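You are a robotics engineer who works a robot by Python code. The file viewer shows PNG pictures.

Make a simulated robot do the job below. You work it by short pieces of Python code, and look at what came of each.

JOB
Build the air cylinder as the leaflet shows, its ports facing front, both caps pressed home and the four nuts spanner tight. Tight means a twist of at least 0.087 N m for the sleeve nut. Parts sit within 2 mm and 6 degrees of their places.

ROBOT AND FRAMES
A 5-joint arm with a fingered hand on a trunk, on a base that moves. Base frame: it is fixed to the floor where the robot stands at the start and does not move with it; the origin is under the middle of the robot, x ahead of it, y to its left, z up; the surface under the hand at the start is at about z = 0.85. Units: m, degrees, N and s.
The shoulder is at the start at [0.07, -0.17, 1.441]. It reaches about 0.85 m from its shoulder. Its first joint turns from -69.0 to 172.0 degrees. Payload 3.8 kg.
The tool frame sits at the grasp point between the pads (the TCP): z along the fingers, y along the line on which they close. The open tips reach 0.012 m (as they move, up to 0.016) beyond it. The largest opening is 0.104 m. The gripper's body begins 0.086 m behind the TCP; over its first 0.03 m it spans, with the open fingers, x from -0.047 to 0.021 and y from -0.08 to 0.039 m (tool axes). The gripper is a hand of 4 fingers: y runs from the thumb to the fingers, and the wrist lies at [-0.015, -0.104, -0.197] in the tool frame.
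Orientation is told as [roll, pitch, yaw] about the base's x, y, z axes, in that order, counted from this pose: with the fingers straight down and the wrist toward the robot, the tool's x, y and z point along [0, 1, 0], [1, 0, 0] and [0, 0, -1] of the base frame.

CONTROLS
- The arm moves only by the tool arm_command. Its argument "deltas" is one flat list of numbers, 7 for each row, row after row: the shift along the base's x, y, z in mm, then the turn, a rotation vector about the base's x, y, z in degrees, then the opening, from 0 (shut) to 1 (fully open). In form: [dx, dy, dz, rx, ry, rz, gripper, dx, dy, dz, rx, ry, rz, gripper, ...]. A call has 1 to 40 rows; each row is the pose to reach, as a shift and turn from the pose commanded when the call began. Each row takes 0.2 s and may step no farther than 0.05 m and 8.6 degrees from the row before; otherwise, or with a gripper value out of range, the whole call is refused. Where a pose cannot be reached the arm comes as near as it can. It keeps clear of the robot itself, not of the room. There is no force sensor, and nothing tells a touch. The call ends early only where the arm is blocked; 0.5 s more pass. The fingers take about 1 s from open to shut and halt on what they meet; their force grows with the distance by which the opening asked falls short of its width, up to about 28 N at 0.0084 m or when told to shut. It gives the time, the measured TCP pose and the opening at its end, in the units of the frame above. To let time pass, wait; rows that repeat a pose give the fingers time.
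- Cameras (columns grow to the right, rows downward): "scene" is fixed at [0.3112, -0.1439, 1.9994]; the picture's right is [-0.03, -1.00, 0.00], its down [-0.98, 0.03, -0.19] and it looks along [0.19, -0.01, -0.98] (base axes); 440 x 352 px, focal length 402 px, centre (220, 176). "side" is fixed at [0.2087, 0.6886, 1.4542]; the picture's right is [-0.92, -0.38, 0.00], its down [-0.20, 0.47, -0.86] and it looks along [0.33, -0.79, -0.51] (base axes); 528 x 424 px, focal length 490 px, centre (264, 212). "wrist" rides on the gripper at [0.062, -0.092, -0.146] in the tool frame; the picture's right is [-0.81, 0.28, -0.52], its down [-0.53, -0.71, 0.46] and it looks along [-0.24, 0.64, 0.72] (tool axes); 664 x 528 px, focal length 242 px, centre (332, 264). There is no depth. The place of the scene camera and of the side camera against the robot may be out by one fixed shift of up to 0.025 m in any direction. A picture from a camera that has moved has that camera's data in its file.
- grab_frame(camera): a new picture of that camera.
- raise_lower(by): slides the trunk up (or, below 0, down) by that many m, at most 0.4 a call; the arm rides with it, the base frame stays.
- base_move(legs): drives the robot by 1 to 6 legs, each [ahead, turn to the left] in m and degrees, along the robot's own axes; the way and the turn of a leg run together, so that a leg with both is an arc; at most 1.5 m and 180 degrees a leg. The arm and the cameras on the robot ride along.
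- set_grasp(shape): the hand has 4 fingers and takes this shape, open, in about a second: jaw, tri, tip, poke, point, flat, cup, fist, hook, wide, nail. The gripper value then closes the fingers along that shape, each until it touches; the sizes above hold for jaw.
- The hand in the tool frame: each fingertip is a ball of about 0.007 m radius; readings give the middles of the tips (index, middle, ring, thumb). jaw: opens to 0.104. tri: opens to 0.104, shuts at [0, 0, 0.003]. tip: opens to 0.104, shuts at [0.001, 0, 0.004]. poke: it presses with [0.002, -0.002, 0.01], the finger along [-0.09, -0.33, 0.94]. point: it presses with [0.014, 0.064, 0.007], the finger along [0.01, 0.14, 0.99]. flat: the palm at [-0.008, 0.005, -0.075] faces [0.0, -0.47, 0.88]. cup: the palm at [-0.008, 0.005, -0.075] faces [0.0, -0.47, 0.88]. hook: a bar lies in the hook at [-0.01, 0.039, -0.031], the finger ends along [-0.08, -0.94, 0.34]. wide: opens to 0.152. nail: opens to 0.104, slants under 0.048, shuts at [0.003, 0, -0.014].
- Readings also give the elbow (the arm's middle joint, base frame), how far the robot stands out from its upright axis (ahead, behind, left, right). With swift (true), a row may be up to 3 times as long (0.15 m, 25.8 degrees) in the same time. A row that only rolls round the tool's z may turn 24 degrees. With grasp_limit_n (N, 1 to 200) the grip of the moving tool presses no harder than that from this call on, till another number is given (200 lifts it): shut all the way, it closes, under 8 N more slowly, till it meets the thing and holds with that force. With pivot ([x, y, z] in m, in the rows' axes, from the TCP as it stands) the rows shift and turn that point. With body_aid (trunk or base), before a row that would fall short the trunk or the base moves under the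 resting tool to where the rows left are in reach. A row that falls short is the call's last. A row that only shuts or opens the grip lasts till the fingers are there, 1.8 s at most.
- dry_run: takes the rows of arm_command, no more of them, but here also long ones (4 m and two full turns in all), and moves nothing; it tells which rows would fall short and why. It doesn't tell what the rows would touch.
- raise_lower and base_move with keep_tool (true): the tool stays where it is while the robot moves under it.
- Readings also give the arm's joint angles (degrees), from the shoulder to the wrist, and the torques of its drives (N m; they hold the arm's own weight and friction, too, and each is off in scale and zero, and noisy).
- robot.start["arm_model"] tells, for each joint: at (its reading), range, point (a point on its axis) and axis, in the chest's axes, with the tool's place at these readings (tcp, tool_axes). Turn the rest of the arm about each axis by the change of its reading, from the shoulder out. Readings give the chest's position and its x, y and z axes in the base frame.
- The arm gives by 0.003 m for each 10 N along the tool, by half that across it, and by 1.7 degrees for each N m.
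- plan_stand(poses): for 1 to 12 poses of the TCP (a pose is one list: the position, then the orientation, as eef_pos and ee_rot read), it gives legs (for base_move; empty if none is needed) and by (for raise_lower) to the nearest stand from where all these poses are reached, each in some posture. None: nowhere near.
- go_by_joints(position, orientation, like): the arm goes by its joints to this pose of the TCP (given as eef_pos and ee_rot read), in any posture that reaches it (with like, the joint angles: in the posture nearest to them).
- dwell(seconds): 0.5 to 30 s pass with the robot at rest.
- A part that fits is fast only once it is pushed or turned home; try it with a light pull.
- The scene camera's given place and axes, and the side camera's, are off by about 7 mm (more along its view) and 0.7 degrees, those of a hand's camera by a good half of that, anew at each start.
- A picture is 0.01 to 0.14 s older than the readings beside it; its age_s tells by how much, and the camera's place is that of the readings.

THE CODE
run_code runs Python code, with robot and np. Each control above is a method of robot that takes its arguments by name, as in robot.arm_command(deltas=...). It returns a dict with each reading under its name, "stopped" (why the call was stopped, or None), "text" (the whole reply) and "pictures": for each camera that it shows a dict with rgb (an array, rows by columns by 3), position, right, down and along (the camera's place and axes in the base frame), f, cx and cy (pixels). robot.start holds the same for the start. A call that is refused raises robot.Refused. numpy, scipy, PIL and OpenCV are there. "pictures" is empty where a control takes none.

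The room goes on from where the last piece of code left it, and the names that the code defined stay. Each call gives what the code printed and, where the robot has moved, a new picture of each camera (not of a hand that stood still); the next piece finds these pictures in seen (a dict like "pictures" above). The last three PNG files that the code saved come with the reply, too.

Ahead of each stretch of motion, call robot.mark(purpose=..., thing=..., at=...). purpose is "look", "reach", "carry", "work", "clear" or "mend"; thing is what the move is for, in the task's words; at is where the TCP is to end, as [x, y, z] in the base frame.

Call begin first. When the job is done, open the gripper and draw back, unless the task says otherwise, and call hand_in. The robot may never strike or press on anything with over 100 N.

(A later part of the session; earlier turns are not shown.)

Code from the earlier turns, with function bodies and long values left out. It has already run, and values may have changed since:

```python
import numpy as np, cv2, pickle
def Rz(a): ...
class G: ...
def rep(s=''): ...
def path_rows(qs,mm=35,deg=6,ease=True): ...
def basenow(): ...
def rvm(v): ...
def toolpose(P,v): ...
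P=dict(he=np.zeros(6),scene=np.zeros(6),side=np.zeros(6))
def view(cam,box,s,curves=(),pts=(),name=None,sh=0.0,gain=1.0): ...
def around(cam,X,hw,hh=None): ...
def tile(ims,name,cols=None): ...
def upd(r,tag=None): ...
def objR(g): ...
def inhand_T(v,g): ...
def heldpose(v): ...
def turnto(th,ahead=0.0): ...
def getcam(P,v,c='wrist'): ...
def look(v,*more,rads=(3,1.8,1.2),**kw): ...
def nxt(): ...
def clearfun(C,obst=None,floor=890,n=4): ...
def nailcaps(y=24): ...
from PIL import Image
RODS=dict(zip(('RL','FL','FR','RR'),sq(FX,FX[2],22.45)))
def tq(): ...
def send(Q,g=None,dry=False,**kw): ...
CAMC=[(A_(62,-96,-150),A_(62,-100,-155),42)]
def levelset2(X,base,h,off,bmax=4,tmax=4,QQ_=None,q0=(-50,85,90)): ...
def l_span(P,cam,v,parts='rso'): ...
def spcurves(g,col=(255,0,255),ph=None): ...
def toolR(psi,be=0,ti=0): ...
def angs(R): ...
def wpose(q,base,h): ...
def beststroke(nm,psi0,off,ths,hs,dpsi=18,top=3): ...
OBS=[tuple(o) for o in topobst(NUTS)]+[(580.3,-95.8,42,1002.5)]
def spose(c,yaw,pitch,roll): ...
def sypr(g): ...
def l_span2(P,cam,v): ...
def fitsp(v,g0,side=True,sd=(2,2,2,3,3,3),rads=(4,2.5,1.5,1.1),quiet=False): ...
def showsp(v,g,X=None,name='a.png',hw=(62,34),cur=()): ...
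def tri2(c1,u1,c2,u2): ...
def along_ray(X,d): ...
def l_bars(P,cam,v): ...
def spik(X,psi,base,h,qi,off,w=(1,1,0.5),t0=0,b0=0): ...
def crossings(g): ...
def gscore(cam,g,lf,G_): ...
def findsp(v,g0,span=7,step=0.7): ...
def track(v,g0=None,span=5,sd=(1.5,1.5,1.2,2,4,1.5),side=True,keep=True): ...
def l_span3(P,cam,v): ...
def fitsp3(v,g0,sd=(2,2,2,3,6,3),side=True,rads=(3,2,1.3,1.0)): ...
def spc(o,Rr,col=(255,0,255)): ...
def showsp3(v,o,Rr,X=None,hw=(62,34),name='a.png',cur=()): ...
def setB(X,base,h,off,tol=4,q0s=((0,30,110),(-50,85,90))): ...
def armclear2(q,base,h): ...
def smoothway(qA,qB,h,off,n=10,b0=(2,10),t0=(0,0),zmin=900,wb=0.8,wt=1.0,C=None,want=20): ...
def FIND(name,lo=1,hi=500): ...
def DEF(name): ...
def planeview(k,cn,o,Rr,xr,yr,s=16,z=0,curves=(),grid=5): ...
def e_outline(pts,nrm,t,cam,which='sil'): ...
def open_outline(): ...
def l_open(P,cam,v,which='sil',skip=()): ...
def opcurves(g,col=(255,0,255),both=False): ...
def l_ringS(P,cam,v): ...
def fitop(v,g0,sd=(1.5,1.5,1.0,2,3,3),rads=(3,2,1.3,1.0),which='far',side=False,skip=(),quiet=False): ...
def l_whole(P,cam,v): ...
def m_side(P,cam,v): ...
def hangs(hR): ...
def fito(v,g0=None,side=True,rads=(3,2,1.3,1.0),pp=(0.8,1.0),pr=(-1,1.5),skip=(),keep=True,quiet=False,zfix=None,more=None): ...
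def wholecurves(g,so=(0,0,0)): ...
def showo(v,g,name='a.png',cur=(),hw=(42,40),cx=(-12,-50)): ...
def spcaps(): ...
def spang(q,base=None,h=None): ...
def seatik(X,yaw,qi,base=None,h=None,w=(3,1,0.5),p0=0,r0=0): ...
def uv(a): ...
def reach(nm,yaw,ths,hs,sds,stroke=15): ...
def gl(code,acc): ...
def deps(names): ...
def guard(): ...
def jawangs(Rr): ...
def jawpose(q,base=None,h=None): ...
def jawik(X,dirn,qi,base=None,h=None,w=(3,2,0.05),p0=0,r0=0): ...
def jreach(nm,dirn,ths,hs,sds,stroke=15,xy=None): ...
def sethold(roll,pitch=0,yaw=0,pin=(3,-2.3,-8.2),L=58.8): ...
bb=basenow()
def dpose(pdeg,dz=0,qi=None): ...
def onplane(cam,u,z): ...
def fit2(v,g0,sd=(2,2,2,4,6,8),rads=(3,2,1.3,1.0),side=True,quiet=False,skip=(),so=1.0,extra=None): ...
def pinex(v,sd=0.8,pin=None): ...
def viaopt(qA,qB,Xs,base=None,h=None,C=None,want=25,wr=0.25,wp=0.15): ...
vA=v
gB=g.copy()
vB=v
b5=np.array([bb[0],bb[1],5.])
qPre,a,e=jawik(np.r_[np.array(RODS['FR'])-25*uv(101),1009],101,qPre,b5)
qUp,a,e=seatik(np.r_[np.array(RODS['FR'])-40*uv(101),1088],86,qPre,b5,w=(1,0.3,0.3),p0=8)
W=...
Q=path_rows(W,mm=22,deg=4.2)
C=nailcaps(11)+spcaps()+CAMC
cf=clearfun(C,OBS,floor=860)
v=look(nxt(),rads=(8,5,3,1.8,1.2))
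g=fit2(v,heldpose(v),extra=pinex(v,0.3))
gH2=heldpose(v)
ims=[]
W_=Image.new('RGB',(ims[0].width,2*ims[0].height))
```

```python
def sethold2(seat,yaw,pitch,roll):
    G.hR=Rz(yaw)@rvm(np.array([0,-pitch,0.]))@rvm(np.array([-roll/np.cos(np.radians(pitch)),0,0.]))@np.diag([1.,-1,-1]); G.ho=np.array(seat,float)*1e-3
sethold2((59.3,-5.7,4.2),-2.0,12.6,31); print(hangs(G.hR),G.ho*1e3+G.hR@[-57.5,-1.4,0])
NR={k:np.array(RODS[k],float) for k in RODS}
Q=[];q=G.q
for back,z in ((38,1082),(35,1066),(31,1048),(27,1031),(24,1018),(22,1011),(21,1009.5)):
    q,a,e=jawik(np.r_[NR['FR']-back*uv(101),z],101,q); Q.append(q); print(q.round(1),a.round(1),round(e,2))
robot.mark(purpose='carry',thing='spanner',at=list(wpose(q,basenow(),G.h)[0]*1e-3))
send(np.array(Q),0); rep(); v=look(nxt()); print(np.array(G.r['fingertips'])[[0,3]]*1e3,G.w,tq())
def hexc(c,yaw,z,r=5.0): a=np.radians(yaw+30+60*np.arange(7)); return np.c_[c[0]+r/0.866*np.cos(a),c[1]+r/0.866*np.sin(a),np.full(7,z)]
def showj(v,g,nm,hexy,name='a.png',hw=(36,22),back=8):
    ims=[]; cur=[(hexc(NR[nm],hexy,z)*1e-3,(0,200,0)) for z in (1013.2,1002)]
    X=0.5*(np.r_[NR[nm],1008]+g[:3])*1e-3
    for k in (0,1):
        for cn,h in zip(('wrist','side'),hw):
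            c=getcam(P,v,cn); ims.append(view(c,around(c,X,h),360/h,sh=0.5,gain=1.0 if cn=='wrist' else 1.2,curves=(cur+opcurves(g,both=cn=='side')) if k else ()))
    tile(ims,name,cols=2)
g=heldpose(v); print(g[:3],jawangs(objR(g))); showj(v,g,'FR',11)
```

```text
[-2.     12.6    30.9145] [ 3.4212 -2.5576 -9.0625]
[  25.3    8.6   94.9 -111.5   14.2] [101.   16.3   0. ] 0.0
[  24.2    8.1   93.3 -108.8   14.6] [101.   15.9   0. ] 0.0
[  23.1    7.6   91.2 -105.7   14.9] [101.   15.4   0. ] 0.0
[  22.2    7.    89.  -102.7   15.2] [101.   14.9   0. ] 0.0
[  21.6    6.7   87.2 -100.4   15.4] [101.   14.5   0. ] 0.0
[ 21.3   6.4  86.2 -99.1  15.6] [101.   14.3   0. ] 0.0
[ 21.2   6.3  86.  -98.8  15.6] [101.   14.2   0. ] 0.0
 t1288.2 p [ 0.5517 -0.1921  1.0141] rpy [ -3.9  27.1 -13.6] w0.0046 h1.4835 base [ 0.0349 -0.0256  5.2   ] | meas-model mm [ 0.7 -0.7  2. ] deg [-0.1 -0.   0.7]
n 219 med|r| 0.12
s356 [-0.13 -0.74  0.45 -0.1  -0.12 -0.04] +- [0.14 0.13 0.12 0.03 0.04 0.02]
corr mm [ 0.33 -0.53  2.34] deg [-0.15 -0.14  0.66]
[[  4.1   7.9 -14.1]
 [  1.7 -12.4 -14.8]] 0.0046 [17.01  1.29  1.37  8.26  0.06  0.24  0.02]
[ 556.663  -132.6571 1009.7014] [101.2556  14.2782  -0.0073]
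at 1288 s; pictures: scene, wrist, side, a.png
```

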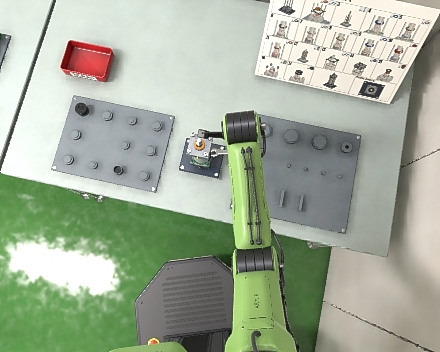

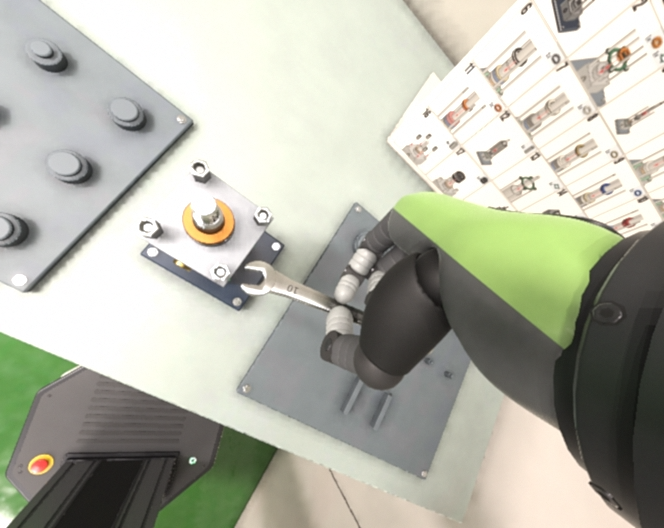

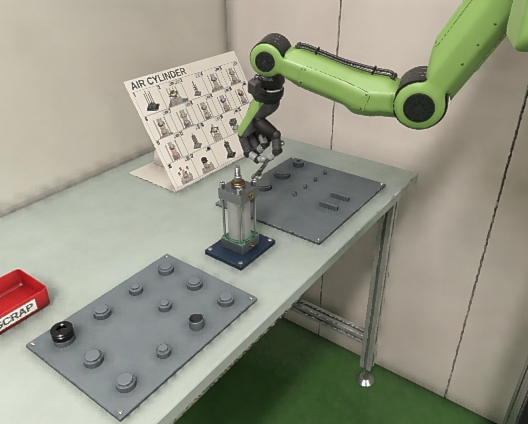

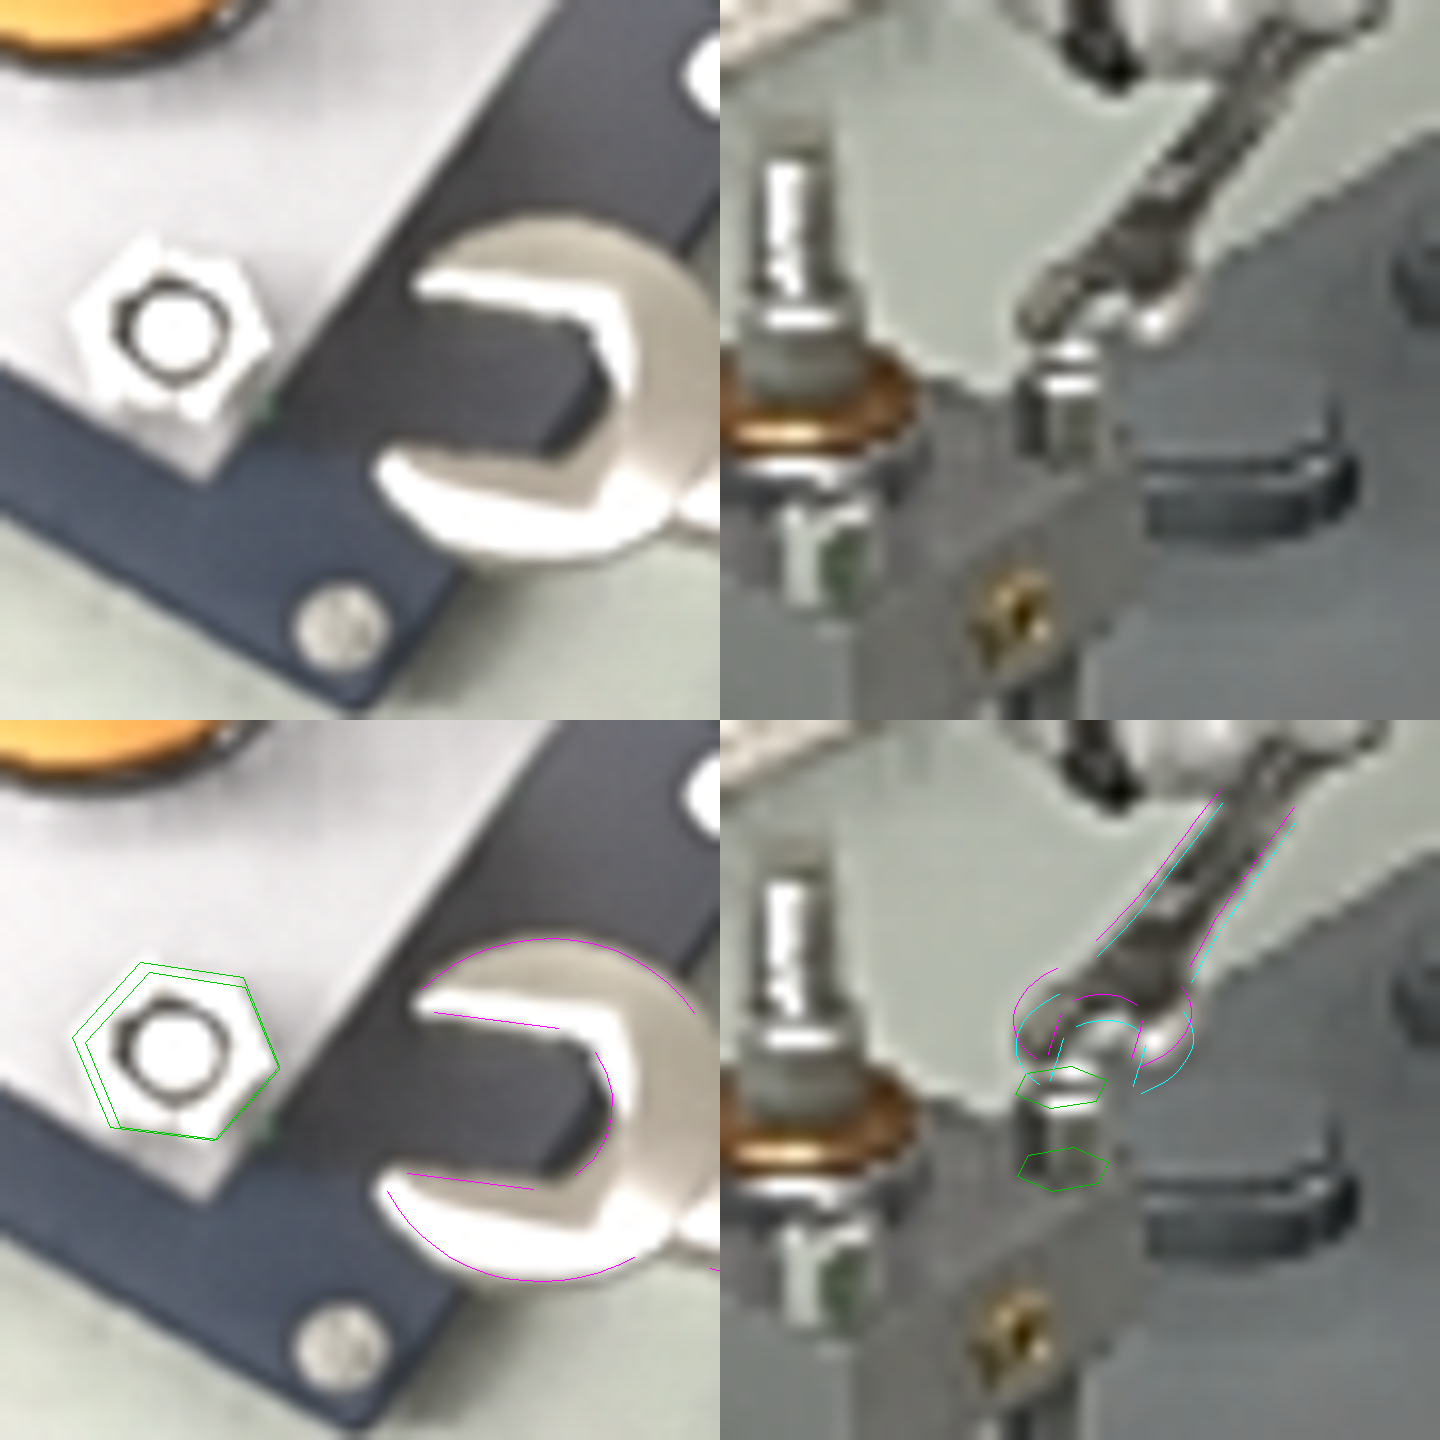

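```python
src='''
def jawview(v,g,nm,dirn,hexy,name='b.png',xr=(-36,10),zj=None,s=36):
    """the nut at its top, the jaw at its own height, in the frame of the sliding direction"""
    o=np.r_[NR[nm],0]; Rr=Rz(dirn); loc=lambda X:(np.array(X)-o)@Rr
    c1=[(loc(hexc(NR[nm],hexy,0)),(0,200,0)),(circ0((0,0),3.1,0,32),(0,200,0))]; c2=[(loc(c*1e3),col) for c,col in opcurves(g)]+[(np.array([[-40,s_*5.0],[8,s_*5.0]]),(0,200,0)) for s_ in (1,-1)]
    a=planeview(v,'wrist',o,Rr,xr,(-13,13),s=s,z=1013.3,curves=c1,grid=2); b=planeview(v,'wrist',o,Rr,xr,(-13,13),s=s,z=g[2] if zj is None else zj,curves=c2,grid=2)
    W=Image.new('RGB',(a.width,2*a.height)); W.paste(a,(0,0)); W.paste(b,(0,a.height)); W.save(name)
'''
open('lib70.py','w').write(src); exec(src)
g2=fit2(v,g+[0,0,2,0,0,0],sd=(1.5,1.5,2,3,3,6),rads=(2,1.3,1.0),so=0.3,extra=pinex(v,0.5))
jawview(v,g2,'FR',101,11); showj(v,g2,'FR',11)
print(getcam(P,v)['position']*1e3)
```

```text
n 160 med|r| 0.31
seat [ 556.55 -132.2  1012.05] ypr [86.3 11.6  9.9] jaw [99.3  8.8 12.4] +- [0.06 0.12 0.43 0.21 0.56 1.29] so [-0.4 -0.2 -0.1]
  in hand [59.58 -6.96  2.18] ypr [-3.5 10.9 17.6] pinch [ 3.4 -2.2 -9.1]
[ 550.6785 -118.272  1173.9956]
at 1288 s; pictures: b.png, a.png
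```

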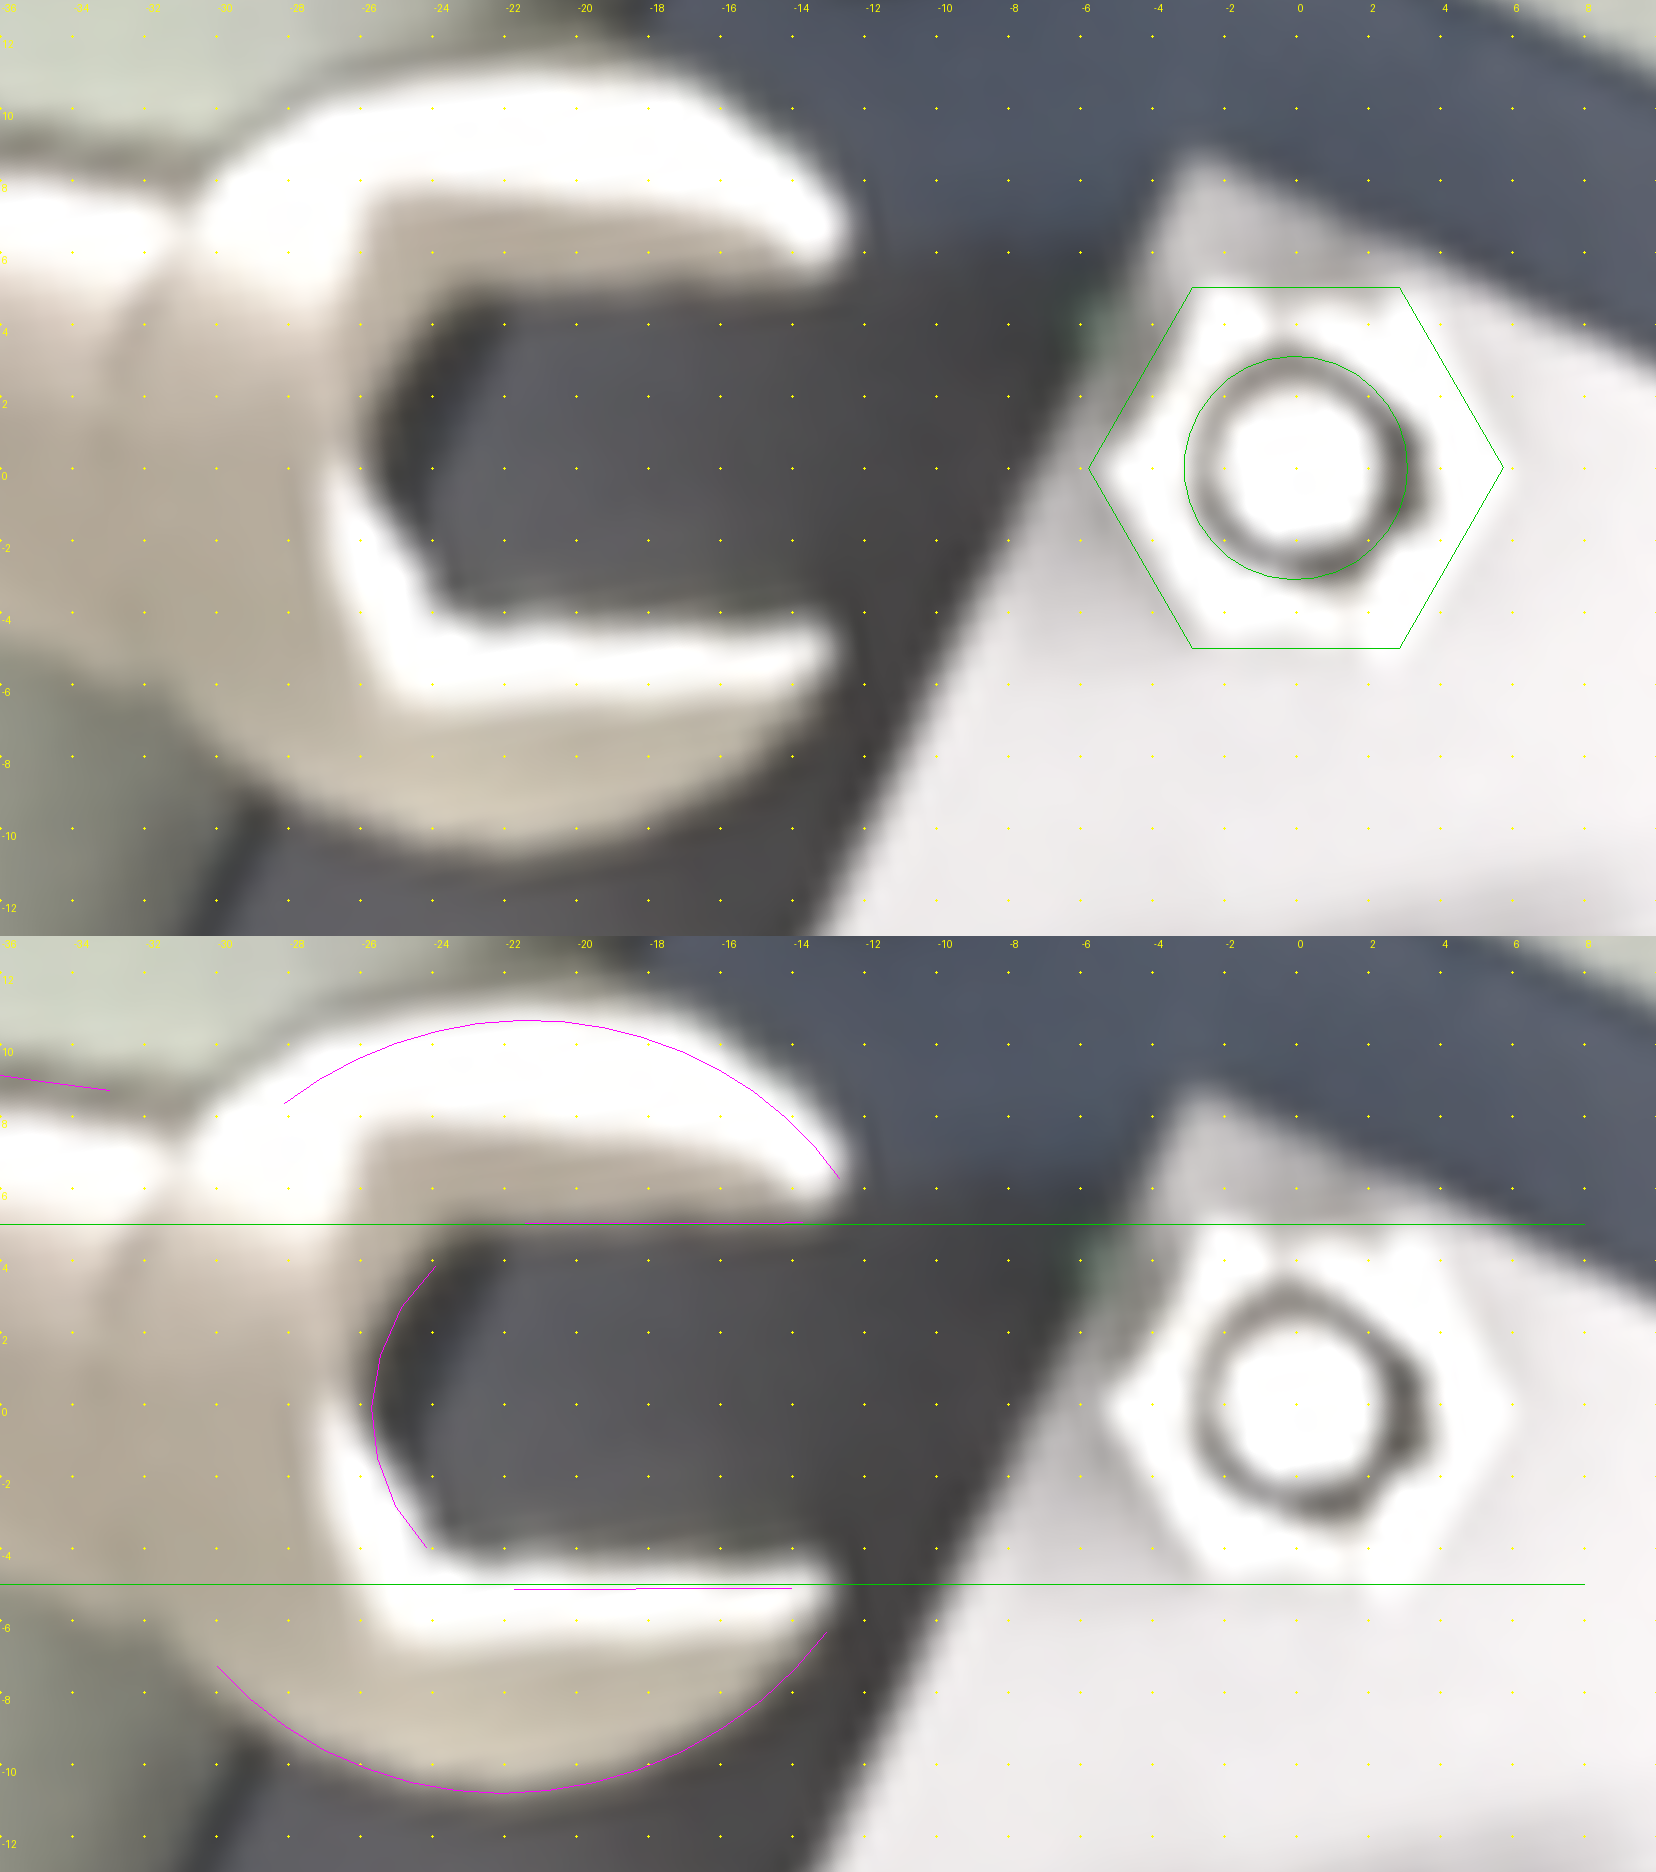

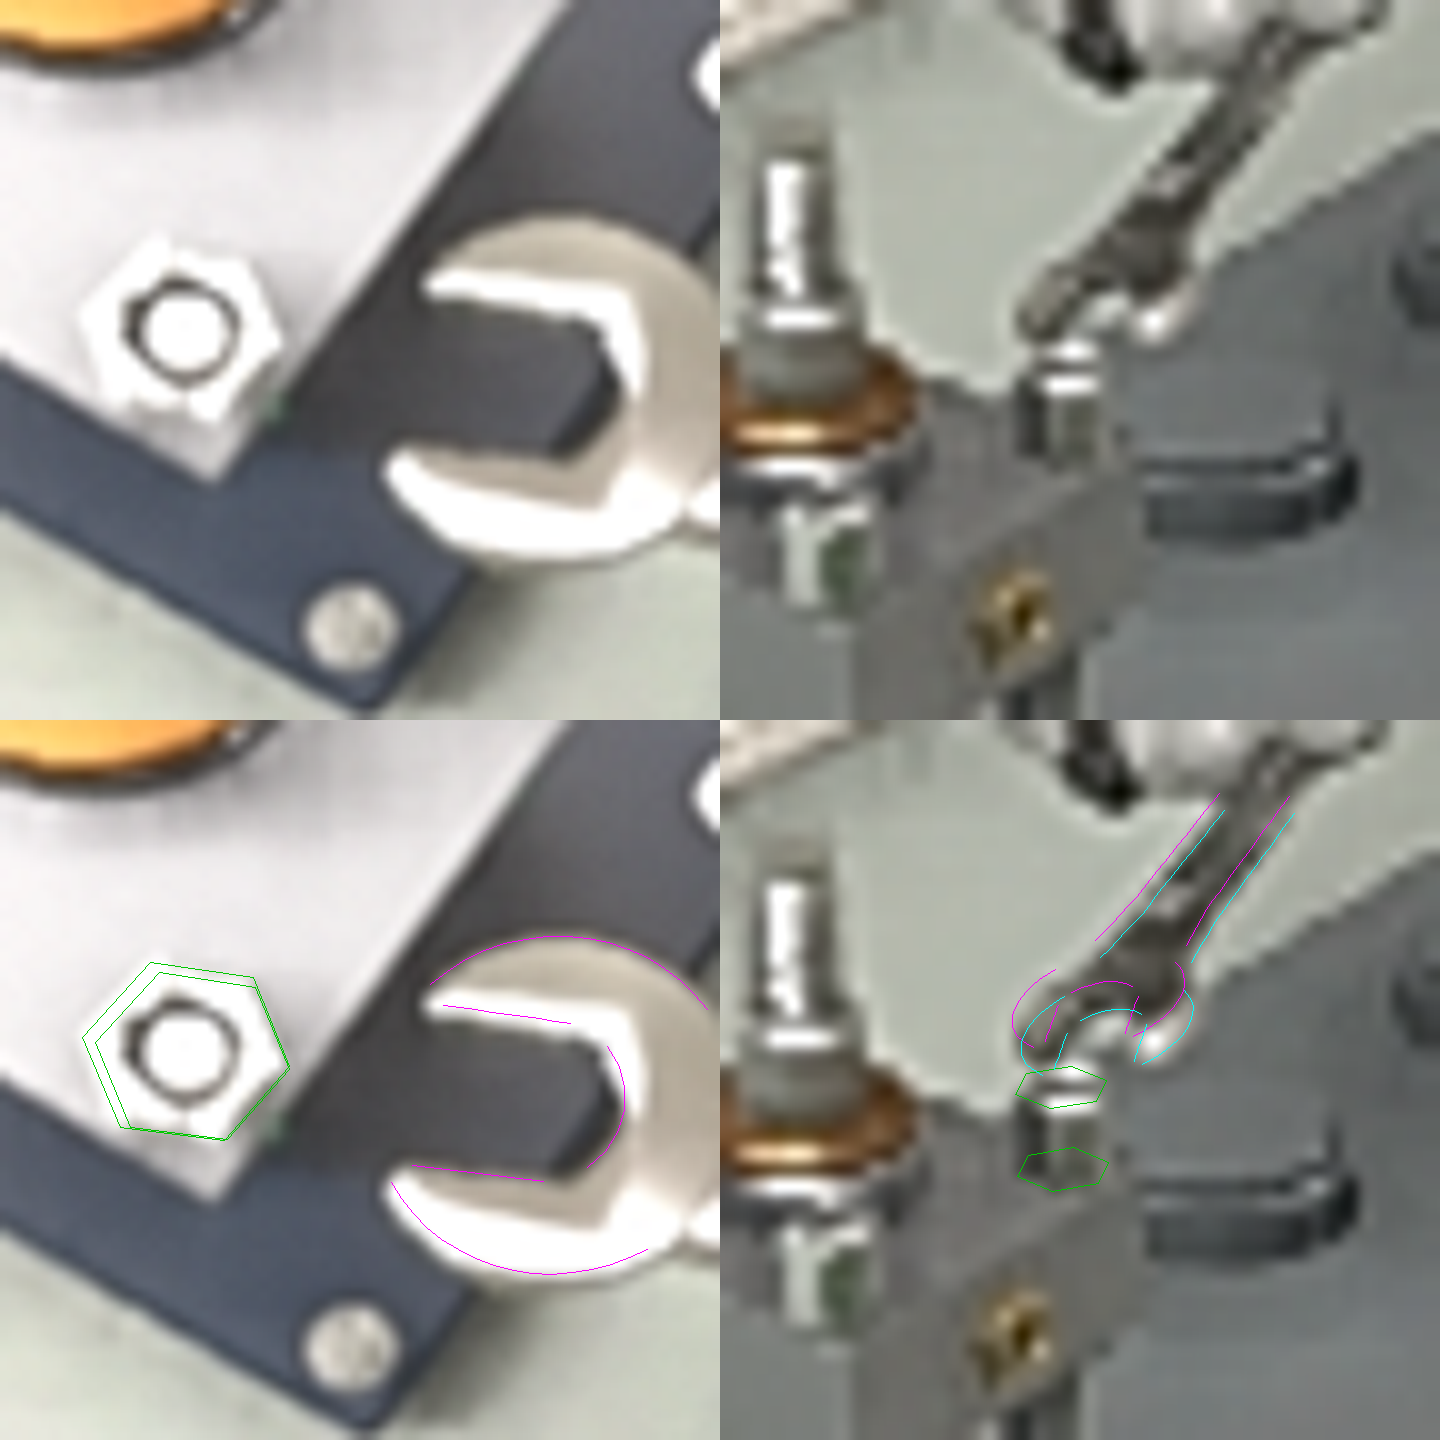

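```python
y_,p_,r_=sypr(g2); g3=spose(g2[:3]+np.r_[0.15*uv(191),0],y_+0.3,p_,r_-1); G.ho,G.hR=inhand_T(v,g3); print(jawpose(G.q))
Q=[];q=G.q
for back,z,ln in ((20,1011.3,8),(19,1010.2,4),(17,1009.2,1),(15.5,1008.6,0)):
    q,a,e=jawik(np.r_[NR['FR']-back*uv(101),z],101,q,r0=ln); Q.append(q); print(q.round(1),a.round(1),round(e,2),angs(wpose(q,basenow(),G.h)[1]).round(1))
robot.mark(purpose='reach',thing='front right nut',at=list(wpose(q,basenow(),G.h)[0]*1e-3))
send(np.array(Q),0); rep(); v=look(nxt()); print(np.array(G.r['fingertips'])[[0,3]]*1e3,G.w,tq())
g=fit2(v,heldpose(v),sd=(1.5,1.5,2,3,3,5),rads=(2,1.3,1.0),so=0.3,extra=pinex(v,0.5))
jawview(v,g,'FR',101,11,xr=(-30,10),s=30); showj(v,g,'FR',11)
```

```text
(array([ 556.3996, -132.231 , 1012.0519]), array([99.7558,  9.0682, 11.4356]))
[ 19.2   6.3  88.8 -96.   14.8] [101.    9.7   8. ] 0.0 [-11.9 -23.6  -3.1]
[ 16.4   6.4  92.2 -92.6  15.5] [101.   10.2   4. ] 0.0 [-11.5 -19.7  -1.9]
[ 14.3   6.3  94.5 -89.8  16.1] [101.   10.4   1. ] 0.0 [-11.1 -16.9  -0.9]
[ 13.6   6.2  95.2 -88.8  16.3] [101.   10.3   0. ] 0.0 [-11.  -16.   -0.5]
 t1289.3 p [ 0.5517 -0.188   1.0087] rpy [ -0.5  16.  -11.1] w0.0046 h1.4835 base [ 0.0349 -0.0256  5.2   ] | meas-model mm [-0.  -1.4  1.8] deg [-0.2 -0.1  0.6]
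n 226 med|r| 0.09
s357 [-0.19  0.22  0.01 -0.15  0.05  0.02] +- [0.16 0.11 0.11 0.03 0.05 0.02]
corr mm [ 0.12 -0.95  2.32] deg [-0.29 -0.01  0.6 ]
[[  4.1   7.9 -14.1]
 [  1.7 -12.4 -14.8]] 0.0046 [15.37  1.13  1.36  8.65  0.05  0.45  0.07]
n 139 med|r| 0.28
seat [ 555.46 -127.96 1009.22] ypr [86.3  9.1  3.5] jaw [100.7   7.9   5.7] +- [0.13 0.11 0.46 0.26 0.67 1.34] so [-0.1  0.1 -0.3]
  in hand [59.24 -7.63  1.57] ypr [-4.6 10.2 12.5] pinch [ 3.  -1.7 -8.9]
at 1289 s; pictures: scene, wrist, side, b.png, a.png
```

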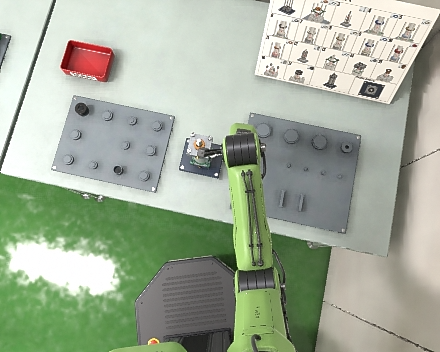

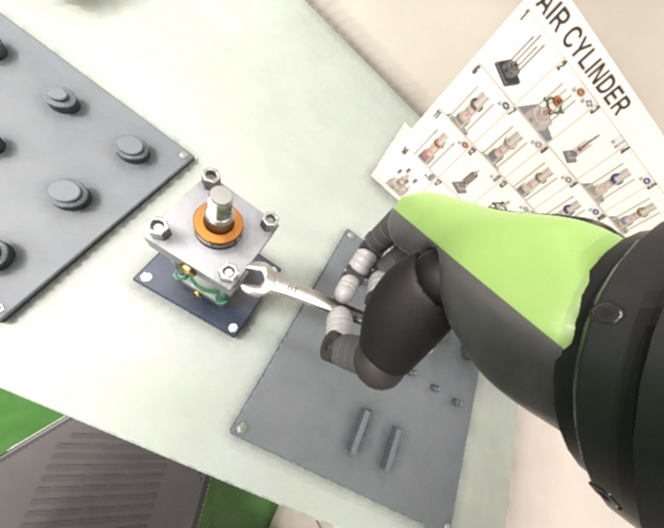

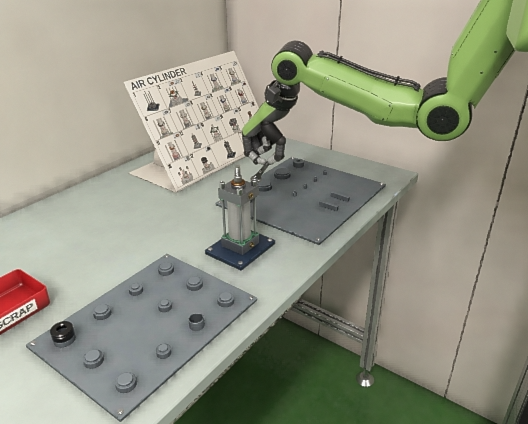

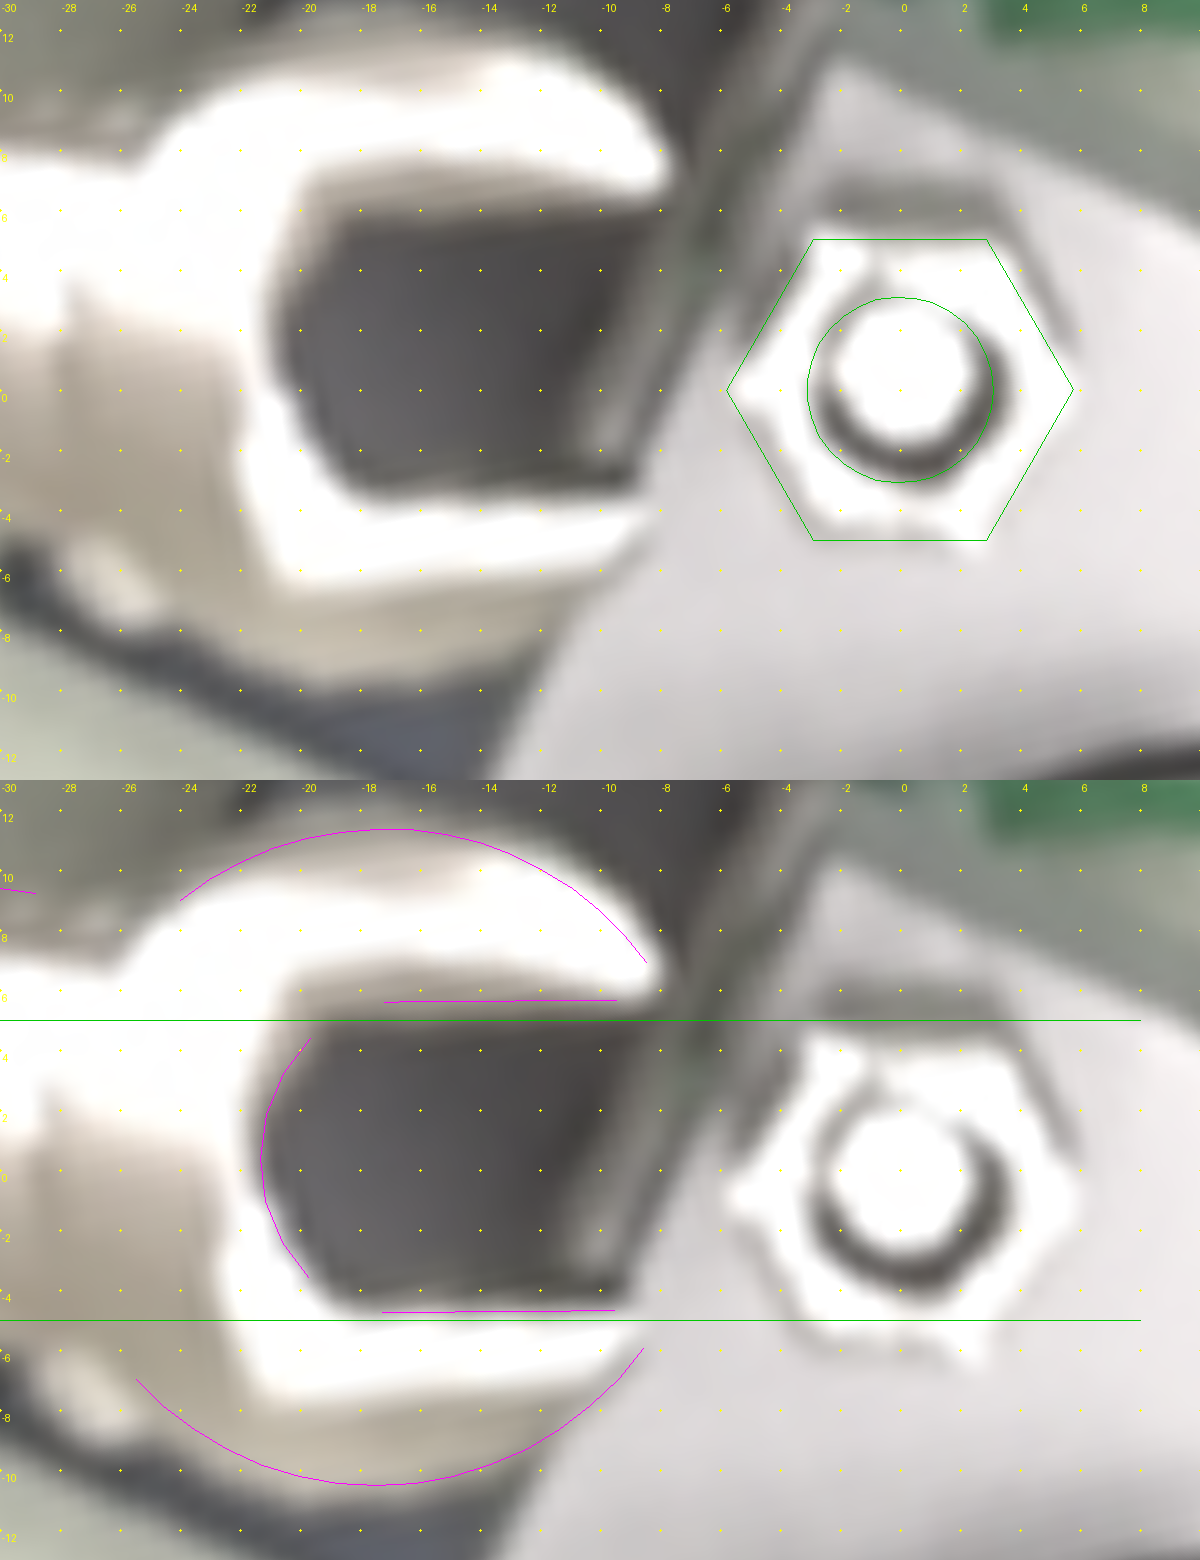

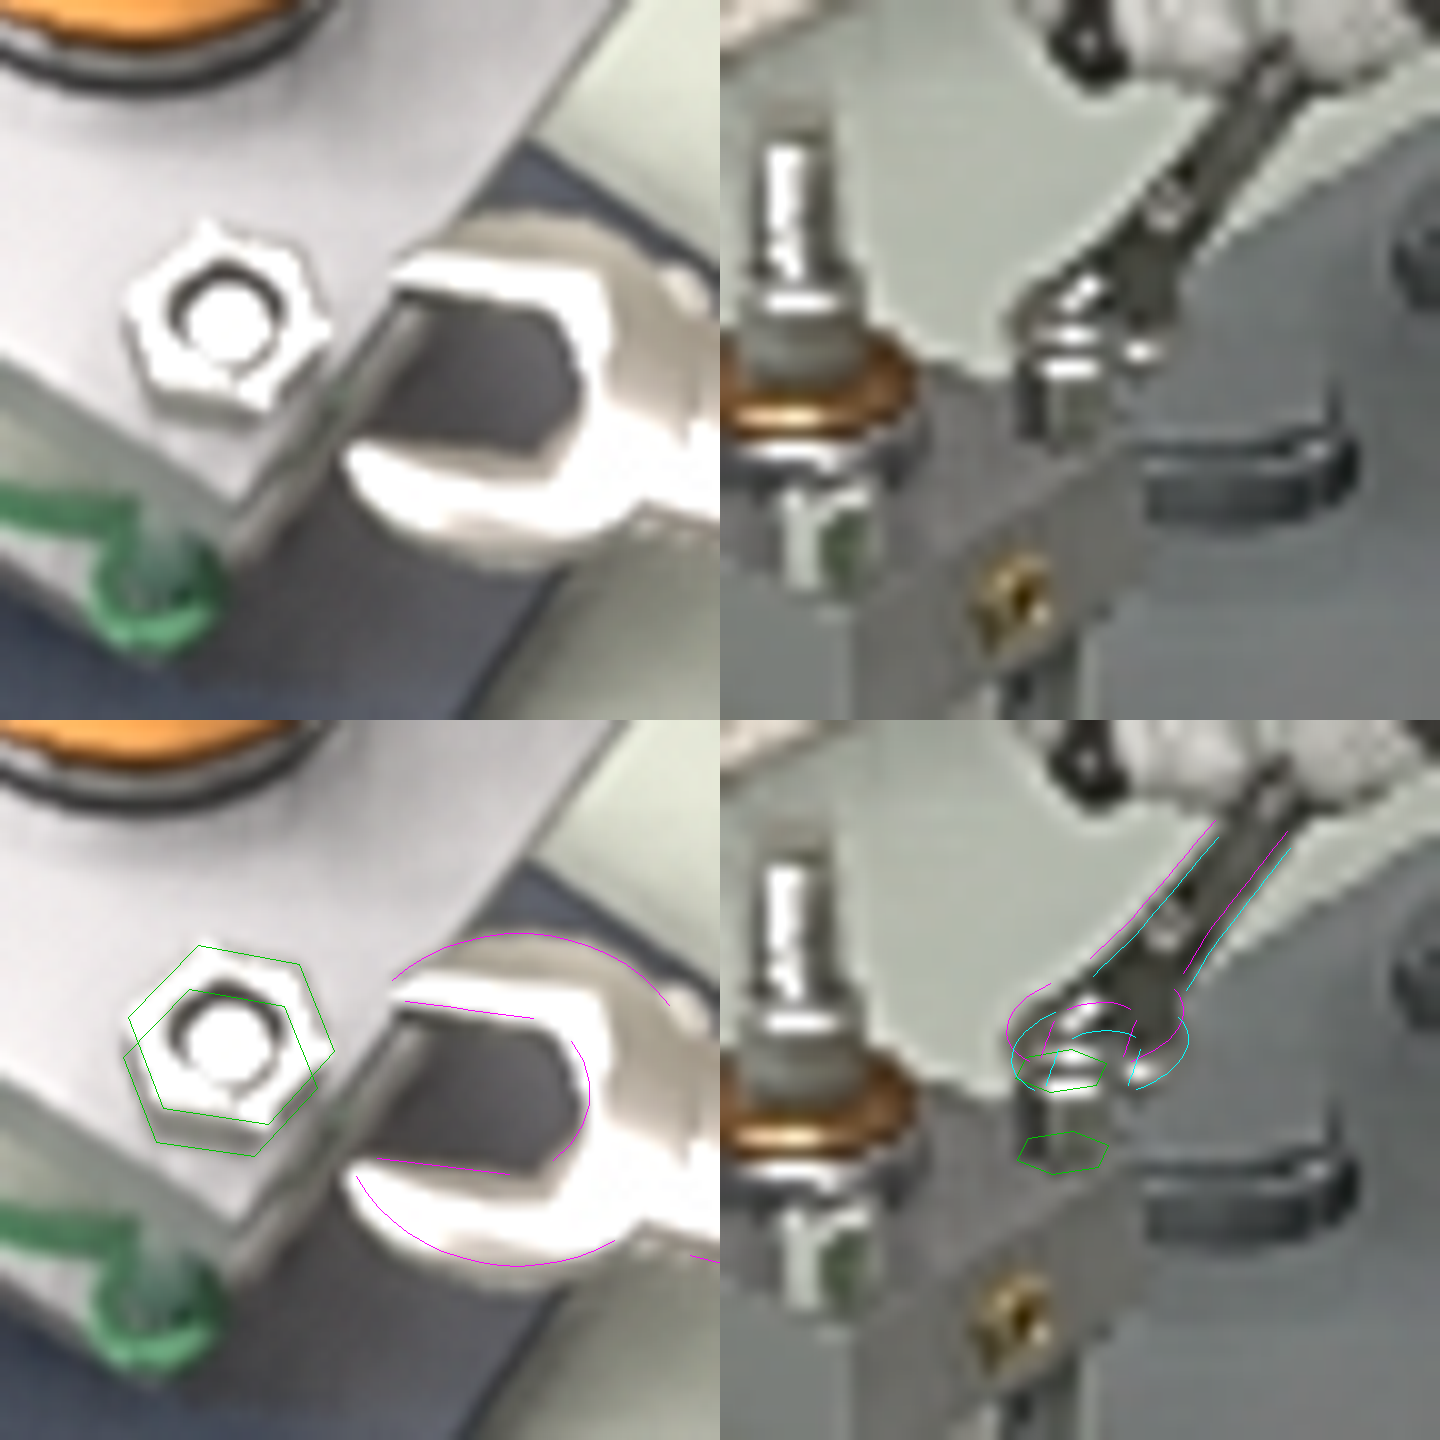

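```python
g3=spose(g[:3]-np.r_[0.15*uv(191),0],86.6,9.6,0.5); G.ho,G.hR=inhand_T(v,g3); print(jawpose(G.q)); tqF=tq()
Q=[];q=G.q
for back in (14,12,10.5,9,7.8):
    q,a,e=jawik(np.r_[NR['FR']-back*uv(101),1008.6],101,q,r0=1.5); Q.append(q)
print(a)
robot.mark(purpose='work',thing='front right nut',at=list(wpose(q,basenow(),G.h)[0]*1e-3))
send(np.array(Q),0); rep(); v=look(nxt()); print(np.array(G.r['fingertips'])[[0,3]]*1e3,G.w,tq())
g=heldpose(v); print(g[:3],jawangs(objR(g)))
jawview(v,g,'FR',101,11,xr=(-30,10),s=30); showj(v,g,'FR',11)
```

```text
(array([ 555.6046, -127.9308, 1009.2249]), array([101.3218,   9.1529,   2.9505]))
[100.9992   8.3172   1.5006]
 t1290.6 p [ 0.5515 -0.1796  1.0068] rpy [  1.   14.9 -11.1] w0.0045 h1.4835 base [ 0.0349 -0.0256  5.2   ] | meas-model mm [ 1.3 -1.1  1.7] deg [-0.1 -0.2  0.5]
n 228 med|r| 0.10
s358 [ 0.22 -0.02 -0.44 -0.07  0.   -0.07] +- [0.16 0.1  0.12 0.03 0.05 0.02]
corr mm [ 0.76 -0.96  1.62] deg [-0.14 -0.24  0.44]
[[  4.1   7.9 -14.1]
 [  1.7 -12.4 -14.8]] 0.0045 [14.65  0.8   0.92  8.42  0.05  0.41  0.03]
[ 555.2453 -119.8643 1008.0819] [100.8482   8.2098   1.2516]
at 1291 s; pictures: scene, wrist, side, b.png, a.png
```

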